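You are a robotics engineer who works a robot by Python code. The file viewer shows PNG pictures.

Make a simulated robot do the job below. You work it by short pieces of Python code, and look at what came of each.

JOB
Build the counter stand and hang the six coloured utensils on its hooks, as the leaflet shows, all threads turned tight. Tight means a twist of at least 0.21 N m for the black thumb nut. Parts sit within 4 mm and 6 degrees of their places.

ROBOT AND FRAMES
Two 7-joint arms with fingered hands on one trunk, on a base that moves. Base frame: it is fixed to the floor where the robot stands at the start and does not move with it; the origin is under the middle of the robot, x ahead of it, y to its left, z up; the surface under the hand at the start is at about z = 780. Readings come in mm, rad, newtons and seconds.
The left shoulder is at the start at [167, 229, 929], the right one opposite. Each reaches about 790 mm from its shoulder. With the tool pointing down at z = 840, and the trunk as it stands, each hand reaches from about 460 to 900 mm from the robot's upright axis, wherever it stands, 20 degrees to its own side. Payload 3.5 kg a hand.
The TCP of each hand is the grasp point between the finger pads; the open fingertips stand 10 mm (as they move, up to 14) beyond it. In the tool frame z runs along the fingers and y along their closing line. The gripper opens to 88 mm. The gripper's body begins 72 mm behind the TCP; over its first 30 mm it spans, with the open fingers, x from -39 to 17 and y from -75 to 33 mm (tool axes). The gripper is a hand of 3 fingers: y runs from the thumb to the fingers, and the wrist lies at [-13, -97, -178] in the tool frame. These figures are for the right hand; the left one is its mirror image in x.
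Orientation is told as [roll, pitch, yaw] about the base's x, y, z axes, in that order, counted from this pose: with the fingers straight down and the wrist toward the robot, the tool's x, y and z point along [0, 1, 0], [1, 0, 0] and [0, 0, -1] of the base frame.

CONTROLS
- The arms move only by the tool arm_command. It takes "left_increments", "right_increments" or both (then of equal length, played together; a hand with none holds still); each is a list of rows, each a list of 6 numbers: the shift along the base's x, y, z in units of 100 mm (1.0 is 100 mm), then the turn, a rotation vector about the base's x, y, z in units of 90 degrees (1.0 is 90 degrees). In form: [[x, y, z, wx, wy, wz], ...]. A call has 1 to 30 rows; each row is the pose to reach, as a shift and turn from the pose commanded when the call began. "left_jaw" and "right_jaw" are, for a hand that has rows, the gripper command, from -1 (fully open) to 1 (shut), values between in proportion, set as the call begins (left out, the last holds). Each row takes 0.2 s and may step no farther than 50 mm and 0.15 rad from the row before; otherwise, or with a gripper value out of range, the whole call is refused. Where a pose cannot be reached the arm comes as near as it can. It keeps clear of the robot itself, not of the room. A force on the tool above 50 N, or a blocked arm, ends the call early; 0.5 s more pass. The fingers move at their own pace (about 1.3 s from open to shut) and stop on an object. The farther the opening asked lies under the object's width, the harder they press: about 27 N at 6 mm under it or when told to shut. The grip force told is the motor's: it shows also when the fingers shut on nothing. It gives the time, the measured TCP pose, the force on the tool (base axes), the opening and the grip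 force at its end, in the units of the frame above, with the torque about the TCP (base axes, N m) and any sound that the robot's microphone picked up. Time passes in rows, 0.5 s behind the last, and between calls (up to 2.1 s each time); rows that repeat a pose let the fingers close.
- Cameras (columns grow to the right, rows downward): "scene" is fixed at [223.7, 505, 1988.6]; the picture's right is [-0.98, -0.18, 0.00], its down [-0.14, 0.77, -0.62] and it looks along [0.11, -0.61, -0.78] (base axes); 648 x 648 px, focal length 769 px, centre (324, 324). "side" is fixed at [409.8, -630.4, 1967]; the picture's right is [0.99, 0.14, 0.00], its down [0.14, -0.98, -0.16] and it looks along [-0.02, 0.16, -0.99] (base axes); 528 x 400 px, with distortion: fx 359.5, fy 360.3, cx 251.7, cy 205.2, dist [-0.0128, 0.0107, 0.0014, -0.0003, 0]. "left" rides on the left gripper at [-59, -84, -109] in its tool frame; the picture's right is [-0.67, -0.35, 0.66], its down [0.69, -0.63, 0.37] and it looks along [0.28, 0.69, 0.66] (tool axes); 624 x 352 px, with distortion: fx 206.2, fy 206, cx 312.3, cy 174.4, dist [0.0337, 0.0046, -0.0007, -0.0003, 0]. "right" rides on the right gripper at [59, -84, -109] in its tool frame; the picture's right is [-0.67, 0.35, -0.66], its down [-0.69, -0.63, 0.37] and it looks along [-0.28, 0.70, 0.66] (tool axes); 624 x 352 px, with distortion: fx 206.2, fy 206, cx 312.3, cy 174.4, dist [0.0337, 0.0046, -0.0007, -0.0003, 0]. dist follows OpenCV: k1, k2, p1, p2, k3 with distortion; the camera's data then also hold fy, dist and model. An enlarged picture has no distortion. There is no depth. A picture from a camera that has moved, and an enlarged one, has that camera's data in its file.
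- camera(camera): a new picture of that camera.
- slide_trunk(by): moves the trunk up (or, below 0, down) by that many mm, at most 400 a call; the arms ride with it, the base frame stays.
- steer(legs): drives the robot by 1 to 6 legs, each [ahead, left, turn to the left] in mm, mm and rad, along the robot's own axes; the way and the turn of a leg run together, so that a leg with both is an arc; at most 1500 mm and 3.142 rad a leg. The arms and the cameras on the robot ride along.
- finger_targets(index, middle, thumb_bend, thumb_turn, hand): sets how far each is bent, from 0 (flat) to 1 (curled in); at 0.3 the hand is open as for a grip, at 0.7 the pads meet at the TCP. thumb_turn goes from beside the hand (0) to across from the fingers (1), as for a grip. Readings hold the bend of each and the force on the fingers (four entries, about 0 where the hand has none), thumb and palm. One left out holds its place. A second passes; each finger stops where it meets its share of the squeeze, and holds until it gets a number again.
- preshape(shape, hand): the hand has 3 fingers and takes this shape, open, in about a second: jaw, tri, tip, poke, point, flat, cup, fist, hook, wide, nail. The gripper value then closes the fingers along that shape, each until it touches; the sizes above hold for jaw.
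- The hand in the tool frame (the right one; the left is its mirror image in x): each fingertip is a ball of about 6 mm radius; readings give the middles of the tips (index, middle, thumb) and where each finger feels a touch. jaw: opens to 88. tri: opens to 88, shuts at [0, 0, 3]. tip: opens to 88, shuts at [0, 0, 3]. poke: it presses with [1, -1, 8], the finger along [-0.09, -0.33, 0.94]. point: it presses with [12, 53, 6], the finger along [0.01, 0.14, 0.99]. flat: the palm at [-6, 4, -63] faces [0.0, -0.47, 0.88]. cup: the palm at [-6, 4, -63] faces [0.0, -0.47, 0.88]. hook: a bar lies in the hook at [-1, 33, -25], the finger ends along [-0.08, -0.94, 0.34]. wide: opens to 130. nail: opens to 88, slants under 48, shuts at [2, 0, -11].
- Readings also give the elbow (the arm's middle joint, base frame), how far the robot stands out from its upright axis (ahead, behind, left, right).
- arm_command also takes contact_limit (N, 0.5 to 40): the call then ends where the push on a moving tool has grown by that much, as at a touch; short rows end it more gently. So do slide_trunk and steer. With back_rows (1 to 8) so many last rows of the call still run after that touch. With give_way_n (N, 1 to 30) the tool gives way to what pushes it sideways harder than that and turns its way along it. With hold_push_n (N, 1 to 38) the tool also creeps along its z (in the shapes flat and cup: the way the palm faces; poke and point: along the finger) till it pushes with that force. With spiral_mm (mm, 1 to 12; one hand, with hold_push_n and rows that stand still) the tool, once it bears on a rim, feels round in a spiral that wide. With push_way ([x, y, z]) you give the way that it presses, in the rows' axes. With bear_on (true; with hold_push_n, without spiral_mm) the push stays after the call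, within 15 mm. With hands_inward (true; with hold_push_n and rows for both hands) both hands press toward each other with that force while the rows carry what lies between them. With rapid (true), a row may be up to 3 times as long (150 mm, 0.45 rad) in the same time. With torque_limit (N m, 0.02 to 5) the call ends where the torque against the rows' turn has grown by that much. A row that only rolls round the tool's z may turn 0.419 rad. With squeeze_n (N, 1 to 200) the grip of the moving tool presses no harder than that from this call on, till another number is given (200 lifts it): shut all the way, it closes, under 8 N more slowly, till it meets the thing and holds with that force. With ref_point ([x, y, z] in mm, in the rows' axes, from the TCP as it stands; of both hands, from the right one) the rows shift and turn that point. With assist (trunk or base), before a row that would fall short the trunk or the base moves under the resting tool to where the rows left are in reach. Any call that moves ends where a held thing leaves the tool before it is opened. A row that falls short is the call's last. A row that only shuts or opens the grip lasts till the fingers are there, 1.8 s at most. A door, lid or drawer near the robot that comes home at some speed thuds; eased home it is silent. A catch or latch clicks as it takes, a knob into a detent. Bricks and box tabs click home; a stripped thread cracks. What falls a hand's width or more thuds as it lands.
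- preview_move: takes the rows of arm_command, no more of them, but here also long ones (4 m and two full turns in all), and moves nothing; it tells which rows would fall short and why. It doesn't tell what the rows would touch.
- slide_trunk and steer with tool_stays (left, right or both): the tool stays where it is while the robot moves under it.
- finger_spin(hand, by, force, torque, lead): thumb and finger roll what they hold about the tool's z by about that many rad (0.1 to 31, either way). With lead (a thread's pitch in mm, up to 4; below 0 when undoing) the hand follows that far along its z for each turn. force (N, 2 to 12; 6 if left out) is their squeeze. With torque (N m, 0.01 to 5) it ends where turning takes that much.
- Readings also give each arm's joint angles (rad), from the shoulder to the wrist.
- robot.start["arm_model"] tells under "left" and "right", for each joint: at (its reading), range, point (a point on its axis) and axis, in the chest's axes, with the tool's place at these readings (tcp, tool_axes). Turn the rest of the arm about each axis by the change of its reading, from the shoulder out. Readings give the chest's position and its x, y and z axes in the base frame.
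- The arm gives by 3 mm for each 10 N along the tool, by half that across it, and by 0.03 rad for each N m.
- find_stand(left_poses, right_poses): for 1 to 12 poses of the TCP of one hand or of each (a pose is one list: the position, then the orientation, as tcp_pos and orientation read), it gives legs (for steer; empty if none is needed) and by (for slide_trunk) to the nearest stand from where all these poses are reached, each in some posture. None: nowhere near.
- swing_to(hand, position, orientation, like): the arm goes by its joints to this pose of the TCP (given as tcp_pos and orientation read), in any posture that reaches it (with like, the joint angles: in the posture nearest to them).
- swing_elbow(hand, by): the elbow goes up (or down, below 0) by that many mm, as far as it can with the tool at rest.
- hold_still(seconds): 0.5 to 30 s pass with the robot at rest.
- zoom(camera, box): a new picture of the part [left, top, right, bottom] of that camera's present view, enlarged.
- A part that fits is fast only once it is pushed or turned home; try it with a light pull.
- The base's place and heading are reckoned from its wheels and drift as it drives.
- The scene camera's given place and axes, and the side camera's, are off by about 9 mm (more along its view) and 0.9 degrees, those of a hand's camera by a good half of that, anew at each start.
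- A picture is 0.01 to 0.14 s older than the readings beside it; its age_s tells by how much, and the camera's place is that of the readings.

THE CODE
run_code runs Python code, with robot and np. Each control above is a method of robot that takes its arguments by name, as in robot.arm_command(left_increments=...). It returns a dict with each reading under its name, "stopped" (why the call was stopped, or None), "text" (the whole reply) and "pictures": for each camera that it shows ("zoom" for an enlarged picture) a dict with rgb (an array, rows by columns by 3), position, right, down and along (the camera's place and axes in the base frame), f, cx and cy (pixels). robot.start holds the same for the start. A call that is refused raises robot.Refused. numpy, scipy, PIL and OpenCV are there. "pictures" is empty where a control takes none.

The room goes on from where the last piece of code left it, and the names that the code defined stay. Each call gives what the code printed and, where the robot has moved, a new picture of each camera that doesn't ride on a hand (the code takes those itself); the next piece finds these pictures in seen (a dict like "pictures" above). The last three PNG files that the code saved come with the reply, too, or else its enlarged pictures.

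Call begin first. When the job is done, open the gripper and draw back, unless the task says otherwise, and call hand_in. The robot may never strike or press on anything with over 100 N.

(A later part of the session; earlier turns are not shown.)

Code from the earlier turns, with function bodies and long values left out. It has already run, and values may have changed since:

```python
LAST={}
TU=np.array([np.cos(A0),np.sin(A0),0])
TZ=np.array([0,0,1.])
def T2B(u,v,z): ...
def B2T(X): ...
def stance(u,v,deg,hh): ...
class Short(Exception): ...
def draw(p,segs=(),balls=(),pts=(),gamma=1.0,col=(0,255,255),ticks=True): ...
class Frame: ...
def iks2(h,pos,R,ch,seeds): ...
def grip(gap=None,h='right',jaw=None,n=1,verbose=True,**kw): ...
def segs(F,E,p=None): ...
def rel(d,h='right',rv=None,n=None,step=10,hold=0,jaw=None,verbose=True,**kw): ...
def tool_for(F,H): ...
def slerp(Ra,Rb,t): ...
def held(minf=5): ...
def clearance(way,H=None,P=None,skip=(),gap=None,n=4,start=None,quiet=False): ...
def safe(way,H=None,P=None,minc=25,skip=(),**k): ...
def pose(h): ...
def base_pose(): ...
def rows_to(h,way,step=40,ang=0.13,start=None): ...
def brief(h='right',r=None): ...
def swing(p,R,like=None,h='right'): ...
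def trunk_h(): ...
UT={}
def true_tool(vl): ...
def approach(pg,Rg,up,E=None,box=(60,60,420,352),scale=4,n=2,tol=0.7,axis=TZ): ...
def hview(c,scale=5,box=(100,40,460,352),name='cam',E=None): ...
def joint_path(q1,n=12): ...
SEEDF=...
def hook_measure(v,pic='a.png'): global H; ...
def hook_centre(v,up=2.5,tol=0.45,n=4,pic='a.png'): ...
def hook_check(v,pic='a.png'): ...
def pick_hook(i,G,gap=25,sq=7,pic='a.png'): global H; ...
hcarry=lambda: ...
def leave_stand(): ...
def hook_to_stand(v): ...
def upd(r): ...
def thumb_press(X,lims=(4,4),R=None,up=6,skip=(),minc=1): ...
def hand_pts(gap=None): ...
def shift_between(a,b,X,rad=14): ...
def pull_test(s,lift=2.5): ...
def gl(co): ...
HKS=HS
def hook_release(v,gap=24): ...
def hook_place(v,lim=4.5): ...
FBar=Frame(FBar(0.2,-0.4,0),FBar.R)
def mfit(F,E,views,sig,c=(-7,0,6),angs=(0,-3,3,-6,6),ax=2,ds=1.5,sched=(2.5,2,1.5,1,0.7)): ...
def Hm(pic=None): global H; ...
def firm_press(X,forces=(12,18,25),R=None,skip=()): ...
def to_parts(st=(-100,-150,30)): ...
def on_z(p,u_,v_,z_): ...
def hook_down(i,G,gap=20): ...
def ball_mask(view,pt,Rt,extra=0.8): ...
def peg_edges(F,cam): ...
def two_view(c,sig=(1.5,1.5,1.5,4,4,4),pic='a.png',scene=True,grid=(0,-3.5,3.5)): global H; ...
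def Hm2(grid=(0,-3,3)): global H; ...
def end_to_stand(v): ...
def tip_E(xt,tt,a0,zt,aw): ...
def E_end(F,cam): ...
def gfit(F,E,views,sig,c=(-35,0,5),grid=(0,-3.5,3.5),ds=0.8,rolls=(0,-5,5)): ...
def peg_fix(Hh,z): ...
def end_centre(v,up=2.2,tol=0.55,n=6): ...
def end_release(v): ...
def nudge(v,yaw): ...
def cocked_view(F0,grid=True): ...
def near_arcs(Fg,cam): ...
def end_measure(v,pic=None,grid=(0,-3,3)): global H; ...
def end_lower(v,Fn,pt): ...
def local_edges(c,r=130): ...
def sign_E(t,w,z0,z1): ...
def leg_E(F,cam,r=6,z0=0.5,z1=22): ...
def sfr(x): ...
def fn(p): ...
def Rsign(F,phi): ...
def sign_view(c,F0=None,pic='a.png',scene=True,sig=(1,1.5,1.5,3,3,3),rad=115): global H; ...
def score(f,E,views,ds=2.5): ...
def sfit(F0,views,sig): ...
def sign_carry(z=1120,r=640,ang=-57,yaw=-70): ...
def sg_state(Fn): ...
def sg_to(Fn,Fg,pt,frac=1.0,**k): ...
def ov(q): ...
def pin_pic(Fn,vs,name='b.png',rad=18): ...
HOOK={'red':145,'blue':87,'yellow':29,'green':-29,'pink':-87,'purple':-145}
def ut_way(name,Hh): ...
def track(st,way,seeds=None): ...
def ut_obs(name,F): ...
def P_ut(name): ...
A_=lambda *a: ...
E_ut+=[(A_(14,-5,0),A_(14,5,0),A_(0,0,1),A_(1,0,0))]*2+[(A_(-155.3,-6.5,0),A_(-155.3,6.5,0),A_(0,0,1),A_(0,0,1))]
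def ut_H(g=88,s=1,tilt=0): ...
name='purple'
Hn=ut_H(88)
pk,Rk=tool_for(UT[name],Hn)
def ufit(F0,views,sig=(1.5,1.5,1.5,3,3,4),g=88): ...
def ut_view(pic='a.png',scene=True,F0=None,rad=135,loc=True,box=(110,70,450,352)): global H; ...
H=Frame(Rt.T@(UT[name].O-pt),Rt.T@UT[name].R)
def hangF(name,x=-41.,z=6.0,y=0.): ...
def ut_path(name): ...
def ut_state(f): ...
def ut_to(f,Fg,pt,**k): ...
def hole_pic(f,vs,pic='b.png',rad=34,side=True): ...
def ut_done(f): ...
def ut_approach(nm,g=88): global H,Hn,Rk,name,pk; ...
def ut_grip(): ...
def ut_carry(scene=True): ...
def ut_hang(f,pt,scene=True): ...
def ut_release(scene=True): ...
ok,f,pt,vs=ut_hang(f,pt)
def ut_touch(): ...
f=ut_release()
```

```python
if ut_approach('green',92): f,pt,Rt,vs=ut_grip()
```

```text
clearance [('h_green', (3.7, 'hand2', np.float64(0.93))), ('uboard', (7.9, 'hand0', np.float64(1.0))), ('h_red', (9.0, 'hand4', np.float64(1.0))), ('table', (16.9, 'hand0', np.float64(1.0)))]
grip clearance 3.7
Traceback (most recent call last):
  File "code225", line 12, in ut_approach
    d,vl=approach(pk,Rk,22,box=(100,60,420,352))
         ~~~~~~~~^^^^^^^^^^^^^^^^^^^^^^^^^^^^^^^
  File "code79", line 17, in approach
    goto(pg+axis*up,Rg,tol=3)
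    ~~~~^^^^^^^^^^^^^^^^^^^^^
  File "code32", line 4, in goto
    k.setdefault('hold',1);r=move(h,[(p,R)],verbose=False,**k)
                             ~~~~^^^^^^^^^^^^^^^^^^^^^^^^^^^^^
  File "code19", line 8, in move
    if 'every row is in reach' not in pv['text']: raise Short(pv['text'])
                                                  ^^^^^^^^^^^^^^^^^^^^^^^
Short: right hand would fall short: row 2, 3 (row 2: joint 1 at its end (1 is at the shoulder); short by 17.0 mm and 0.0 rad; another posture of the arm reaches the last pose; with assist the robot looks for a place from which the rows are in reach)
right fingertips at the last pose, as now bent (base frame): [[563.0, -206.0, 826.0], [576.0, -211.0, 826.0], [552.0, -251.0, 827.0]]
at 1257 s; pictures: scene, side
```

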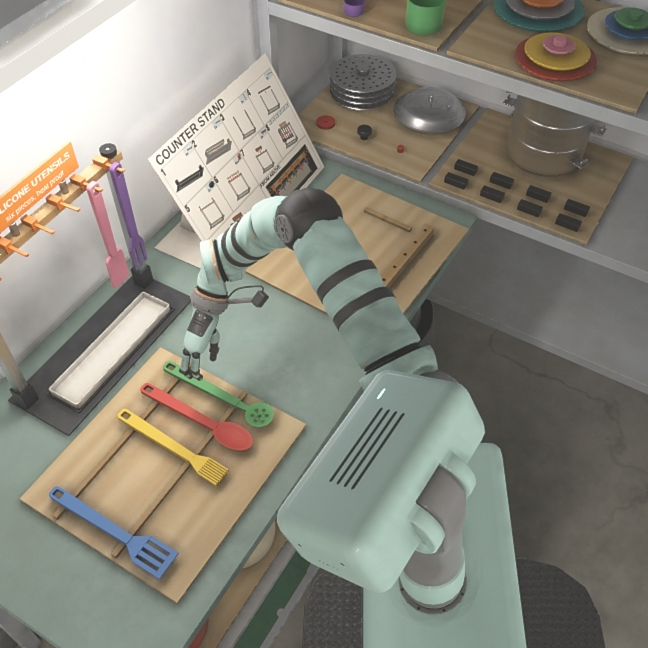

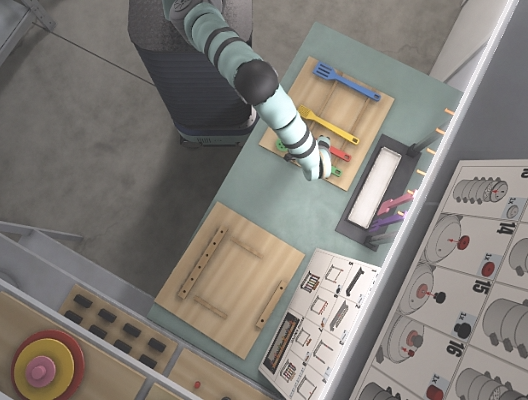

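```python
brief();print(trunk_h())
p,R=pose('right')
good=np.array([0.68,1.4,-0.7,1.65,-1.49,1.08,1.97])
o=iks2('right',p,R,stance(*base_pose(),trunk_h()),[good,np.array(LAST['right_joint angles'])]+SEEDF)
for x in o: print(round(x[0],2),x[1].round(2),B2T(x[2]).round(0))
r=upd(robot.swing_elbow(hand='right',by=-120));brief();print(r['text'][:300])
```

```text
stop:  T [619.4 -34.9 878.5] F(T) [-0.   0.3  0.5] M [-0.01 -0.    0.  ] gap 30.4 q [-0.99  2.37  0.02  1.42  0.17  1.09  0.58] elbT [ 434. -105. 1264.]
200.0
0.85 [ 0.17  1.72 -0.49  1.5  -0.96  1.14  1.3 ] [ 380. -210. 1173.]
0.83 [ 0.21  1.74 -0.54  1.51 -0.93  1.13  1.29] [ 382. -208. 1177.]
0.79 [ 0.37  1.77 -0.76  1.52 -0.84  1.1   1.25] [ 386. -203. 1189.]
0.77 [ 0.58  1.8  -1.01  1.53 -0.77  1.07  1.21] [ 390. -198. 1198.]
0.15 [-1.    2.38  0.03  1.41  0.18  1.09  0.59] [ 433. -104. 1263.]
stop:  T [618.6 -35.9 878. ] F(T) [-0.1 -0.1 -0.3] M [-0.03  0.01  0.01] gap 30.4 q [-1.12  2.14  0.41  1.42 -0.26  1.02  0.89] elbT [ 410. -153. 1243.]
time_s: 1258.3
left_tcp_pos: [227.9, 612.1, 566.5]
left_orientation: [0.007, -0.003, 0.172]
left_wrist_force: [0.4, -0.3, 0.1]
left_wrist_torque: [-0.01, -0.01, -0.03]
left_finger_gap: 87.8
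left_grip_force: 0.1
left_shape: jaw
left_bend: [0.3, 0.3, 0.3, 0.97]
left_finger forces: [0.0, 0.1, 0.1, 0.1,
at 1258 s; pictures: scene, side
```

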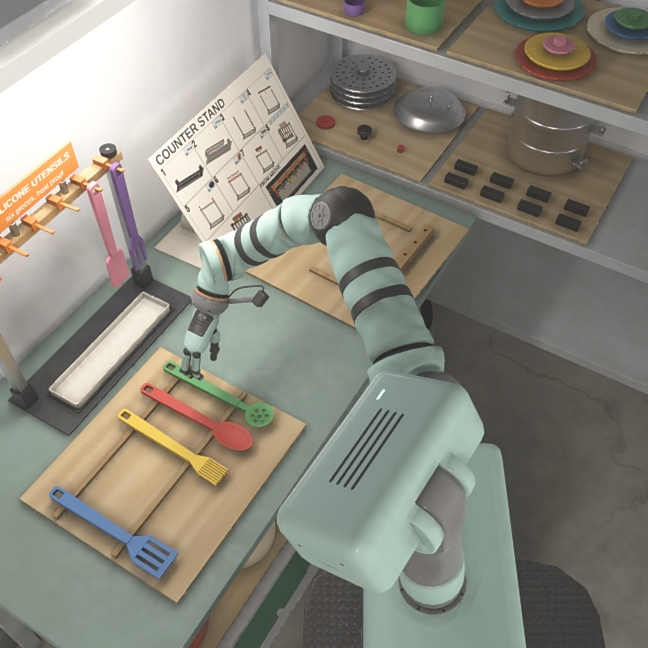

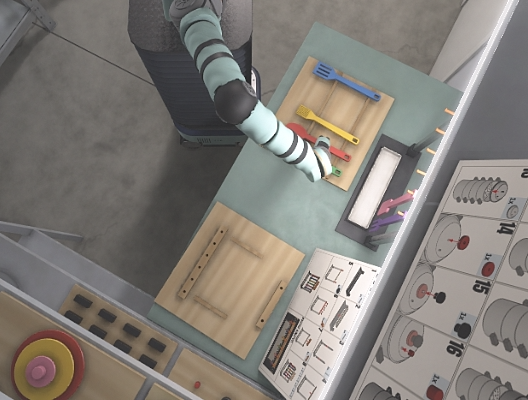

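```python
def repost(pz=T2B(620,20,990),Rz=None):
    Rz=Rk if Rz is None else Rz
    o=iks2('right',pz,Rz,stance(*base_pose(),trunk_h()),[good]);q1=o[0][1];print(round(o[0][0],2),q1.round(2))
    way=joint_path(q1,6);c=clearance(way)
    if c>45: swing(pz,Rz,like=q1)
    return c
p,R=pose('right');safe([(p+TZ*100,R)],minc=20)
repost()
```

```text
stop:  T [619.2 -36.9 978.4] F(T) [-0.3  0.1  0.1] M [ 0.06 -0.01  0.01] gap 30.4 q [-0.58  1.81  0.46  1.51 -1.02  1.35  1.36] elbT [ 361. -210. 1215.]
0.68 [ 0.38  1.88 -0.47  1.64 -0.98  1.24  1.54]
[616. -27. 978.] [ 0.  0. -1.] [ 361. -213. 1214.]
[617. -15. 978.] [-0.  0. -1.] [ 366. -209. 1215.]
[618.  -4. 980.] [-0.  0. -1.] [ 371. -206. 1217.]
[619.   5. 982.] [-0.  0. -1.] [ 374. -203. 1220.]
[619.  13. 986.] [-0. -0. -1.] [ 377. -200. 1223.]
[620.  20. 990.] [ 0. -0. -1.] [ 378. -198. 1227.]
clearance [('h_red', (160.0, 'hand1', np.float64(2.0))), ('h_green', (160.0, 'hand2', np.float64(1.0))), ('arm-87', (163.7, 'hand15', np.float64(3.5))), ('arm-29', (165.2, 'hand15', np.float64(5.0)))]
stop:  T [621.2  20.5 989.5] F(T) [-0.7  0.2 -1.2] M [-0.02 -0.05  0.01] gap 30.4 q [ 0.19  1.9  -0.3   1.64 -0.95  1.23  1.51] elbT [ 377. -199. 1234.]
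at 1261 s; pictures: scene, side
```

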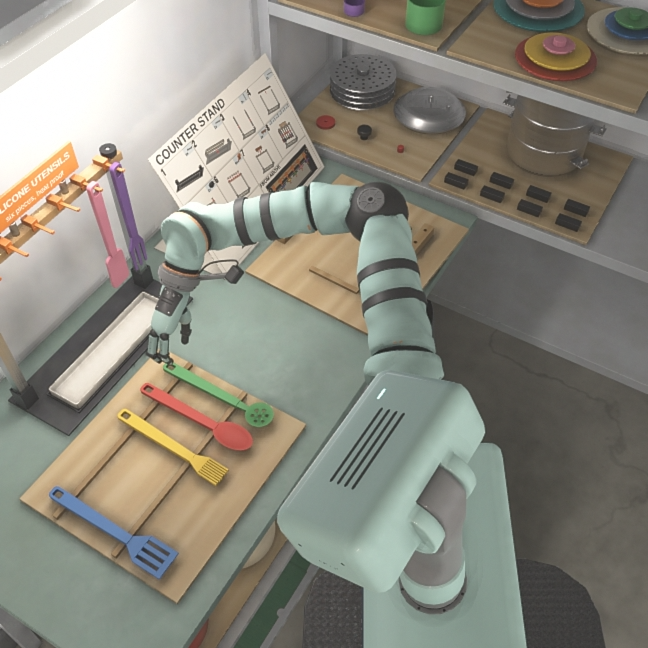

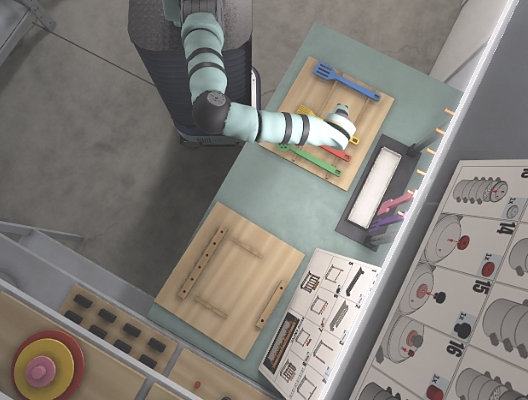

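```python
def full_preview(nm,g=92):
    Hh=ut_H(g);p0,R0=tool_for(UT[nm],Hh);p1,R1=tool_for(hangF(nm,-90),Hh);a=p0+TZ*(900-B2T(p0)[2]);m=(a+p1)/2+TZ*15-TU*10
    way=[(p0+TZ*70,R0),(p0,R0),(a,R0),(m,slerp(R0,R1,0.5)),(p1-TU*20,R1),tool_for(hangF(nm,-38,-3),Hh)]
    rows=rows_to('right',way,48,0.14);tx=robot.preview_move(right_increments=rows)['text'];print(len(rows),tx[:300]);return 'every row is in reach' in tx
def ut_descend(nm,g=92):
    global name,Hn,H,pk,Rk
    name=nm;Hn=ut_H(g);pk,Rk=tool_for(UT[name],Hn)
    safe([(pk+TZ*70,Rk)],minc=20,step=30,ang=0.1,verbose=False)
    print('grip clearance',clearance([(pk,Rk)],n=4))
    d,vl=approach(pk,Rk,22,box=(100,60,420,352))
    r=rel(d-TZ*21.6,n=4,hold=1,contact_limit=3)
    vl=hview(pk,name='cam',box=(140,80,420,340),scale=4);pt,Rt=true_tool(vl)
    c=UT[name].inv((pt+Rt[:,2]*3)[None])[0];print('grip point',c.round(1))
    if abs(c[2]+4.9)>1.3 or abs(c[1])>2:
        rel(UT[name].R@np.array([0,-c[1],-4.8-c[2]]),n=1,hold=2,contact_limit=3)
        vl=hview(pk,name='cam',box=(140,80,420,340),scale=4);pt,Rt=true_tool(vl);c=UT[name].inv((pt+Rt[:,2]*3)[None])[0];print('grip point',c.round(1))
    H=Frame(Rt.T@(UT[name].O-pt),Rt.T@UT[name].R);draw(vl,segs=segs(UT[name],E_ut,vl)).save('a.png')
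    return abs(c[2]+4.9)<1.6 and abs(c[1])<2.5 and not LAST['stopped']
if full_preview('green') and ut_descend('green'): f,pt,Rt,vs=ut_grip()
```

```text
21 every row is in reach
right fingertips at the last pose, as now bent (base frame): [[801.0, -305.0, 1024.0], [801.0, -306.0, 1038.0], [785.0, -348.0, 1029.0]]
clearance [('h_green', (3.7, 'hand2', np.float64(1.0))), ('uboard', (7.9, 'hand0', np.float64(1.0))), ('h_red', (9.0, 'hand4', np.float64(1.0))), ('table', (16.9, 'hand0', np.float64(1.0)))]
grip clearance 3.7
goto err T [1.3 0.1 0.5] rot [ 0.16  0.13 -0.1 ] F [0.2, -0.9, -0.1] q [ 0.17  1.58 -0.49  1.44 -1.06  1.13  1.28] None
  approach err T [ 0.61 -0.22 -0.77] rot [ 0.14  0.22 -0.17] 744 830 [0.11 0.11 0.16]
stop:  T [619.6 -35.  808.3] F(T) [-0.   0.1  0.2] M [0.01 0.   0.01] gap 30.4 q [ 0.19  1.53 -0.52  1.4  -1.09  1.12  1.27] elbT [ 386. -206. 1118.]
cam fit x [ 0.03  0.61  0.16 -0.08 -0.04  0.15] sd [0.11 0.12 0.15 0.04 0.06 0.05] inliers 574 / 669 [669]
grip point [-91.5   0.4  -4.2]
gap 13.7 grip 10.0 tips [[6.0, 12.2, 2.7], [-9.9, 12.7, 3.3], [0.0, -14.3, 2.8]] ff [6.0, 3.7, 0.0, 0.1, 9.7, 0.0] F [0.4, 0.2, -0.1] None
   ff [6.0, 3.7, 0.0, 0.1, 9.7, 0.0] [[6.0, 12.2, 2.7], [-9.9, 12.7, 3.3], [0.0, -14.3, 2.8]] 13.7 OK
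stop:  T [620.5 -36.  823.6] F(T) [0.7 0.  0.9] M [-0.06  0.02 -0.01] gap 13.8 q [ 0.17  1.57 -0.5   1.43 -1.07  1.12  1.28] elbT [ 384. -204. 1132.]
   ff [6.0, 3.9, 0.0, 0.0, 9.7, 0.0] [[6.0, 12.2, 2.7], [-9.9, 12.7, 3.3], [0.0, -14.3, 2.8]] 13.8 OK
   t 1269.0 loc (509, 593, array([0.13, 0.13, 0.17])) | fit 290 317 336 sd [0.23 0.08 0.11 0.77 0.1  0.07] | in hand [ 0.2 -3.1 -0.6] grip at [-91.4   1.3  -4.6]
at 1269 s; pictures: scene, side, a.png, b.png
```

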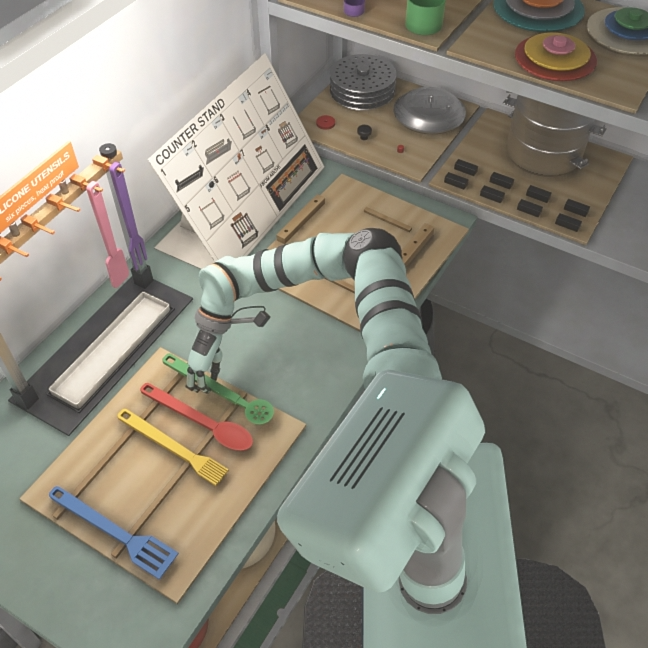

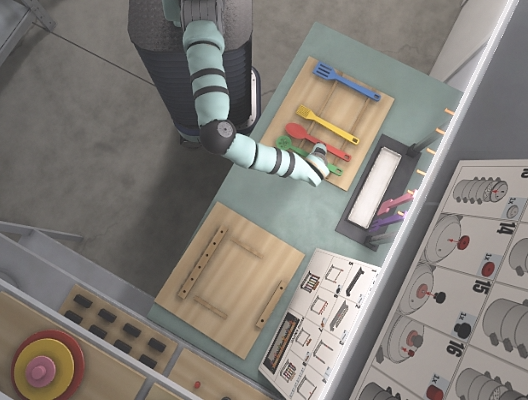

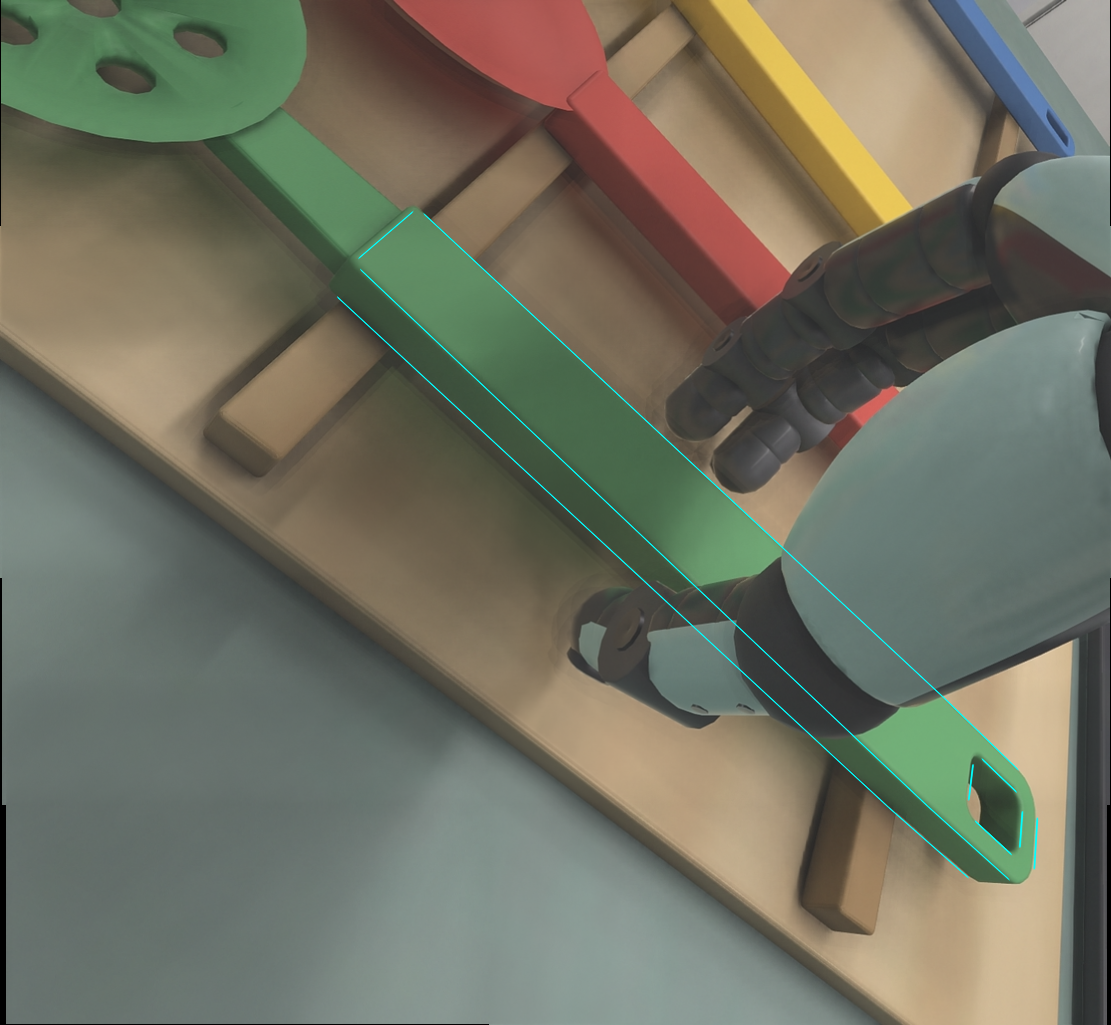

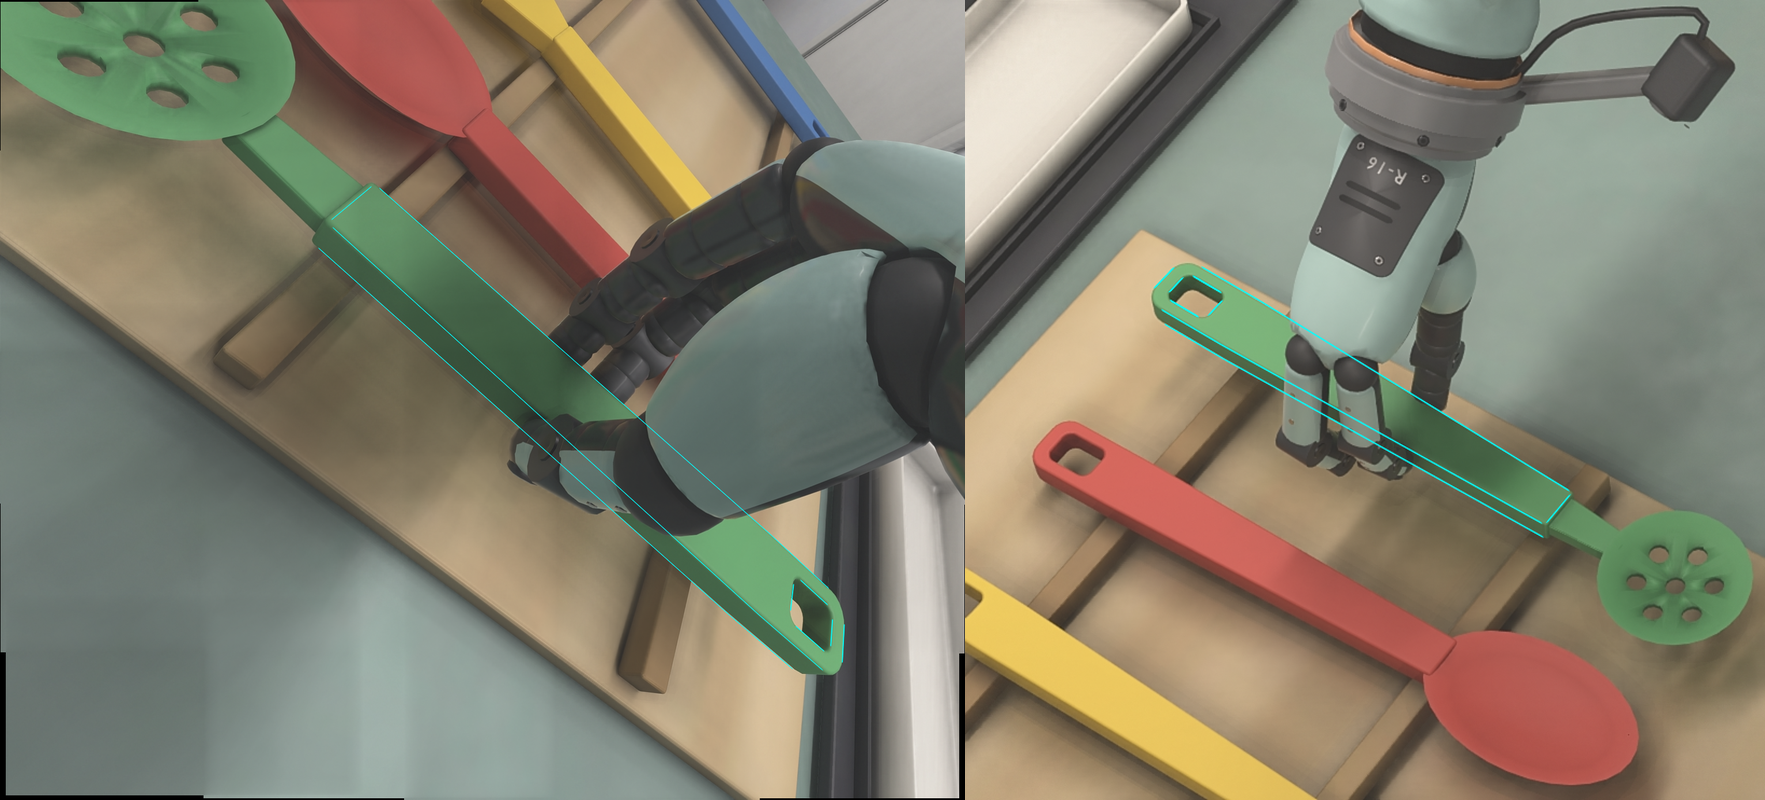

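```python
f,pt,Rt,vs=ut_carry()
```

```text
clearance [('hd_pink', (5.9, 'held', np.float64(3.7))), ('hk-29', (13.7, 'held', np.float64(4.0))), ('h_pink', (17.8, 'held', np.float64(3.7))), ('top', (18.9, 'held', np.float64(4.0))), ('signlegs', (23.9, 'held', np.float64(4.0))), ('sign', (30.5, 'held', np.float64(4.0)))]
stop:  T [ 817.4  -56.4 1038.4] F(T) [ 0.6 -0.1 -0.3] M [-0.04 -0.    0.  ] gap 13.2 q [ 0.7   1.81 -1.17  1.44  1.06  0.73 -1.15] elbT [ 395. -194. 1207.]
   ff [6.8, 3.5, 0.0, 0.0, 10.3, 0.1] [[4.6, 11.8, 2.9], [-9.2, 12.8, 3.6], [1.5, -14.2, 1.8]] 13.2 OK
   t 1275.0 loc (458, 526, array([0.36, 0.15, 0.28])) | fit 281 312 334 sd [0.23 0.1  0.13 0.67 0.12 0.1 ] | in hand [-1.1 -0.5 -1.1] grip at [-90.9   0.7  -4.3]
   hole middle in hook frame [-79.8  -2.4   5. ] rot about u,v,z [ 0.4  2.8 -1.4]
stop:  T [ 835.5  -54.2 1037.1] F(T) [-0.4  0.1 -0.2] M [-0.02  0.02  0.03] gap 13.2 q [ 0.73  1.74 -1.16  1.33  0.95  0.76 -1.11] elbT [ 406. -186. 1187.]
   ff [6.9, 3.4, 0.0, 0.0, 10.4, 0.0] [[4.6, 11.8, 2.9], [-9.2, 12.8, 3.6], [1.5, -14.2, 1.8]] 13.2 OK
   t 1276.2 loc (431, 463, array([0.36, 0.11, 0.28])) | fit 277 306 331 sd [0.25 0.1  0.13 0.67 0.12 0.11] | in hand [-1.4 -0.5 -1.1] grip at [-90.9   0.7  -4.3]
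   hole middle in hook frame [-66.9   0.    5.5] rot about u,v,z [-0.3  0.  -0.3]
at 1276 s; pictures: scene, side, a.png, b.png
```

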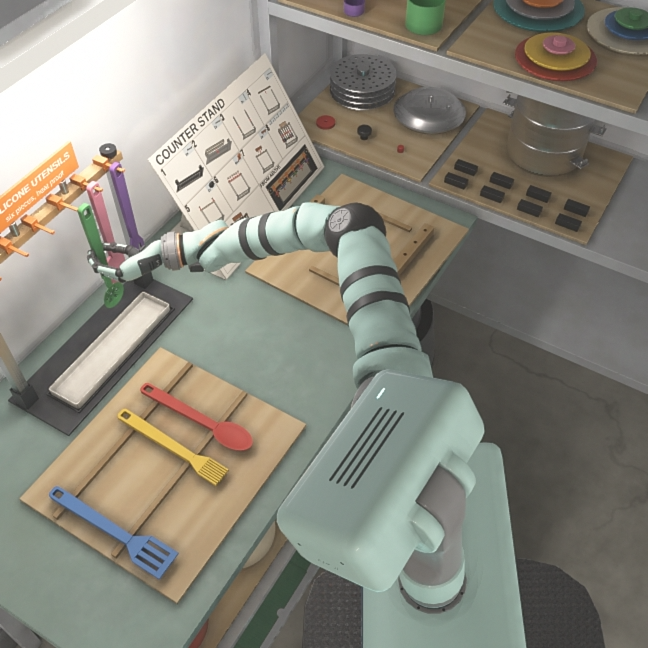

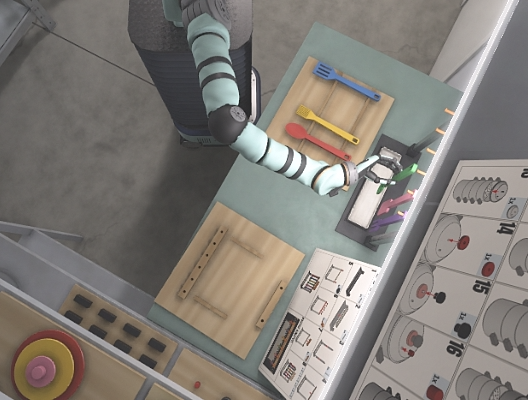

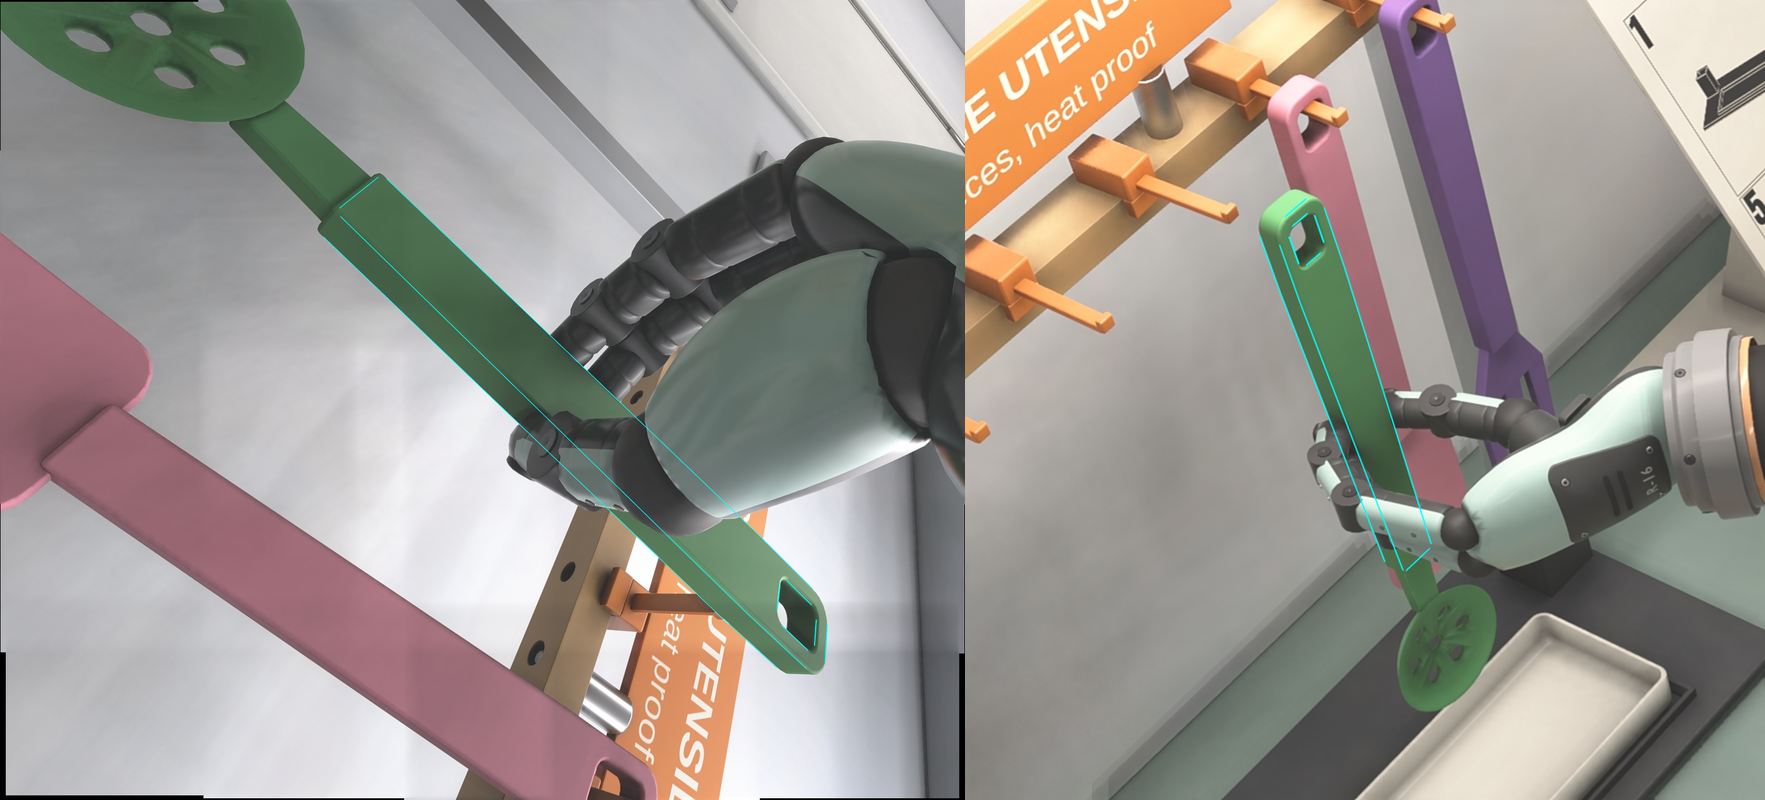

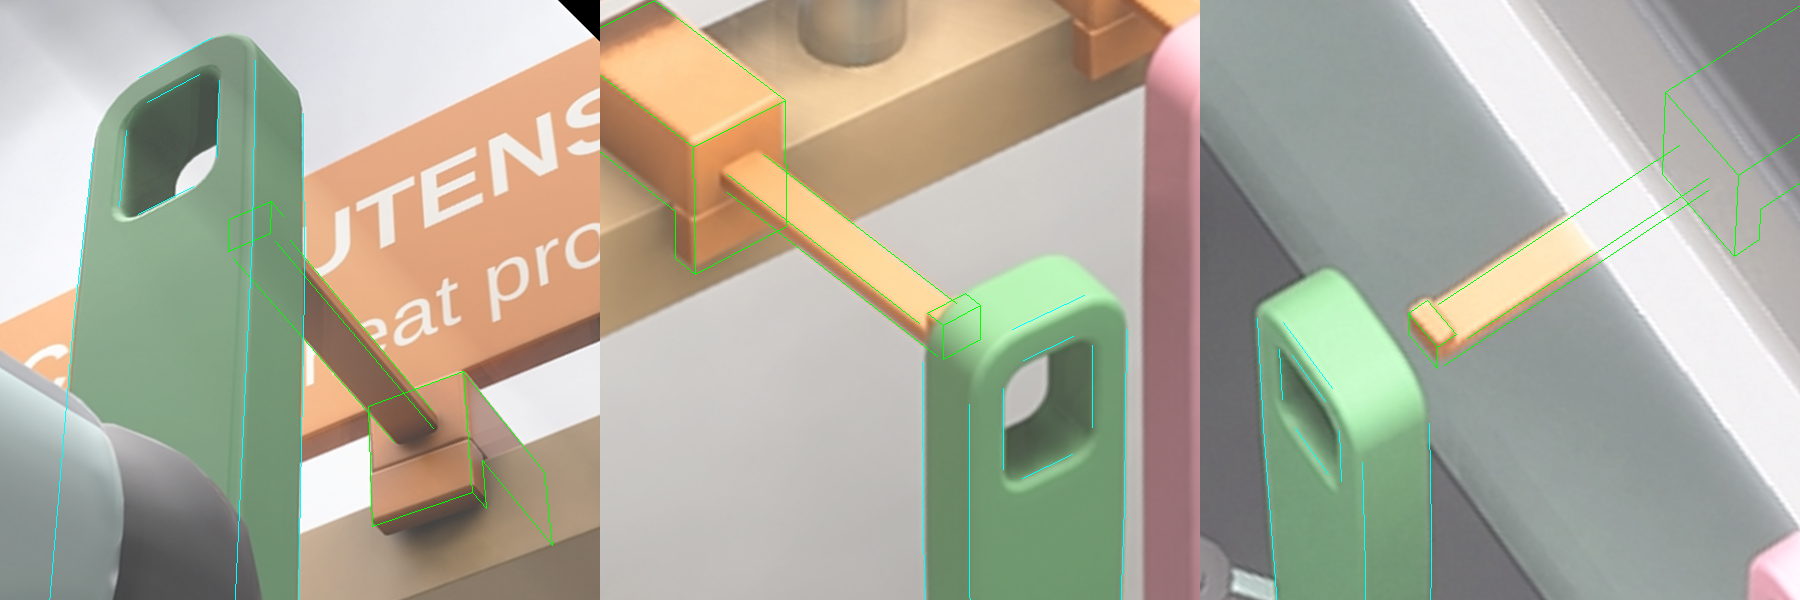

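```python
def ut_hang(f,pt,scene=True,y=0.):
    K=HKS[HOOK[name]];c,_=ut_state(f)
    assert abs(c[1])<1.6 and abs(c[2]-6)<2.5,c
    r=rel(K.R@(np.array([-38,y,5.5])-c),step=5,hold=1,contact_limit=1.5);ok=held()
    f,pt,Rt,vs=ut_view(None,scene=scene);c,rv=ut_state(f)
    if not ok or c[0]<-46: hole_pic(f,vs,'a.png');return False,f,pt,vs
    for k in range(4):
        ut_to(f,hangF(name,-41,0.3,y),pt,n=2,hold=1,contact_limit=1.5,verbose=False)
        f,pt,Rt,vs=ut_view(None,scene=scene);c,rv=ut_state(f)
        if abs(c[0]+36.5)<1.0 and abs(c[1]-y)<0.9 and np.abs(rv).max()<1.4: break
    r=rel(-TZ*(c[2]+2.4),n=3,hold=2,contact_limit=1.0);print(r['right_mean force'],r['right_finger forces']);ut_touch()
    f,pt,Rt,vs=ut_view(None,scene=scene);c,rv=ut_state(f);hole_pic(f,vs,'a.png')
    return abs(c[0]+36.5)<1.6 and abs(c[1]-y)<1.3 and c[2]<-0.8 and np.abs(rv).max()<2.5,f,pt,vs
ok,f,pt,vs=ut_hang(f,pt,y=0.8);print(ok)
if ok: f=ut_release()
```

```text
hole middle in hook frame [-66.9   0.    5.5] rot about u,v,z [-0.3  0.  -0.3]
stop:  T [ 863.4  -50.5 1037.8] F(T) [ 0.3 -0.2 -0.9] M [-0.02 -0.01 -0.03] gap 13.1 q [ 0.81  1.65 -1.18  1.17  0.8   0.74 -0.97] elbT [ 423. -174. 1173.]
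   ff [6.7, 3.5, 0.0, 0.1, 10.0, 0.1] [[4.6, 11.8, 2.9], [-9.2, 12.8, 3.6], [1.5, -14.2, 1.8]] 13.1 OK
   t 1278.0 loc (355, 365, array([0.34, 0.08, 0.29])) | fit 290 311 333 sd [0.23 0.1  0.13 0.65 0.12 0.1 ] | in hand [-1.2 -0.6 -1.1] grip at [-90.9   0.6  -4.2]
   hole middle in hook frame [-39.    0.8   5.7] rot about u,v,z [-0.2  0.  -0.1]
   t 1279.7 loc (348, 358, array([0.35, 0.08, 0.32])) | fit 279 312 333 sd [0.3  0.1  0.13 0.65 0.12 0.1 ] | in hand [-1.2 -0.7 -1.1] grip at [-90.5   0.7  -4.3]
   hole middle in hook frame [-37.6   0.7   0.4] rot about u,v,z [-0.3 -0.  -0.2]
   t 1280.6 loc (332, 344, array([0.35, 0.08, 0.32])) | fit 276 311 334 sd [0.25 0.1  0.13 0.66 0.11 0.1 ] | in hand [-1.1 -2.2 -2. ] grip at [-90.2   1.   -4.5]
   hole middle in hook frame [-38.7  -0.9   0.5] rot about u,v,z [ 1.5 -1.8  0.5]
   t 1281.3 loc (343, 354, array([0.34, 0.08, 0.3 ])) | fit 284 314 335 sd [0.24 0.1  0.13 0.64 0.12 0.1 ] | in hand [-0.9 -2.3 -2.2] grip at [-90.2   0.9  -4.5]
   hole middle in hook frame [-36.8   0.4  -0.5] rot about u,v,z [-0.   0.1  0.2]
stop:  T [ 864.7  -49.9 1030.9] F(T) [0. 0. 0.] M [0.03 0.   0.  ] gap 13.4 q [ 0.83  1.64 -1.2   1.15  0.75  0.71 -0.9 ] elbT [ 428. -170. 1170.]
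[0.09, 0.14, 0.25] [6.2, 4.2, 0.0, 0.1, 10.4, 0.0]
   t 1282.5 loc (335, 348, array([0.37, 0.08, 0.33])) | fit 280 317 336 sd [0.26 0.1  0.13 0.64 0.12 0.1 ] | in hand [-1.  -2.5 -2.1] grip at [-90.1   1.2  -4.8]
   hole middle in hook frame [-36.8   0.8  -2.1] rot about u,v,z [-0.1 -0.   0. ]
True
gap 29.2 grip 0.0 tips [[4.5, 21.1, 3.0], [-9.1, 22.1, 3.8], [-0.4, -22.6, 3.4]] ff [0.0, 0.1, 0.0, 0.0, 0.0, 0.0] F [0.2, 0.5, 0.5] None
stop:  T [ 809.8  -51.6 1031.3] F(T) [-0.7 -0.2  0.1] M [-0.02 -0.02  0.03] gap 29.2 q [ 0.65  1.82 -1.14  1.47  1.05  0.75 -1.21] elbT [ 392. -194. 1204.]
   t 1288.8 loc (372, 421, array([0.58, 0.24, 0.52])) | fit 353 415 435 sd [0.27 0.07 0.11 0.66 0.1  0.07] | in hand [ 1.1 -2.6 -1.7] grip at [-89.8   1.7  53. ]
   hole middle in hook frame [-34.1   2.8  -2. ] rot about u,v,z [-0.4 -0.2  2.3]
at 1289 s; pictures: scene, side, a.png, b.png, c.png
```

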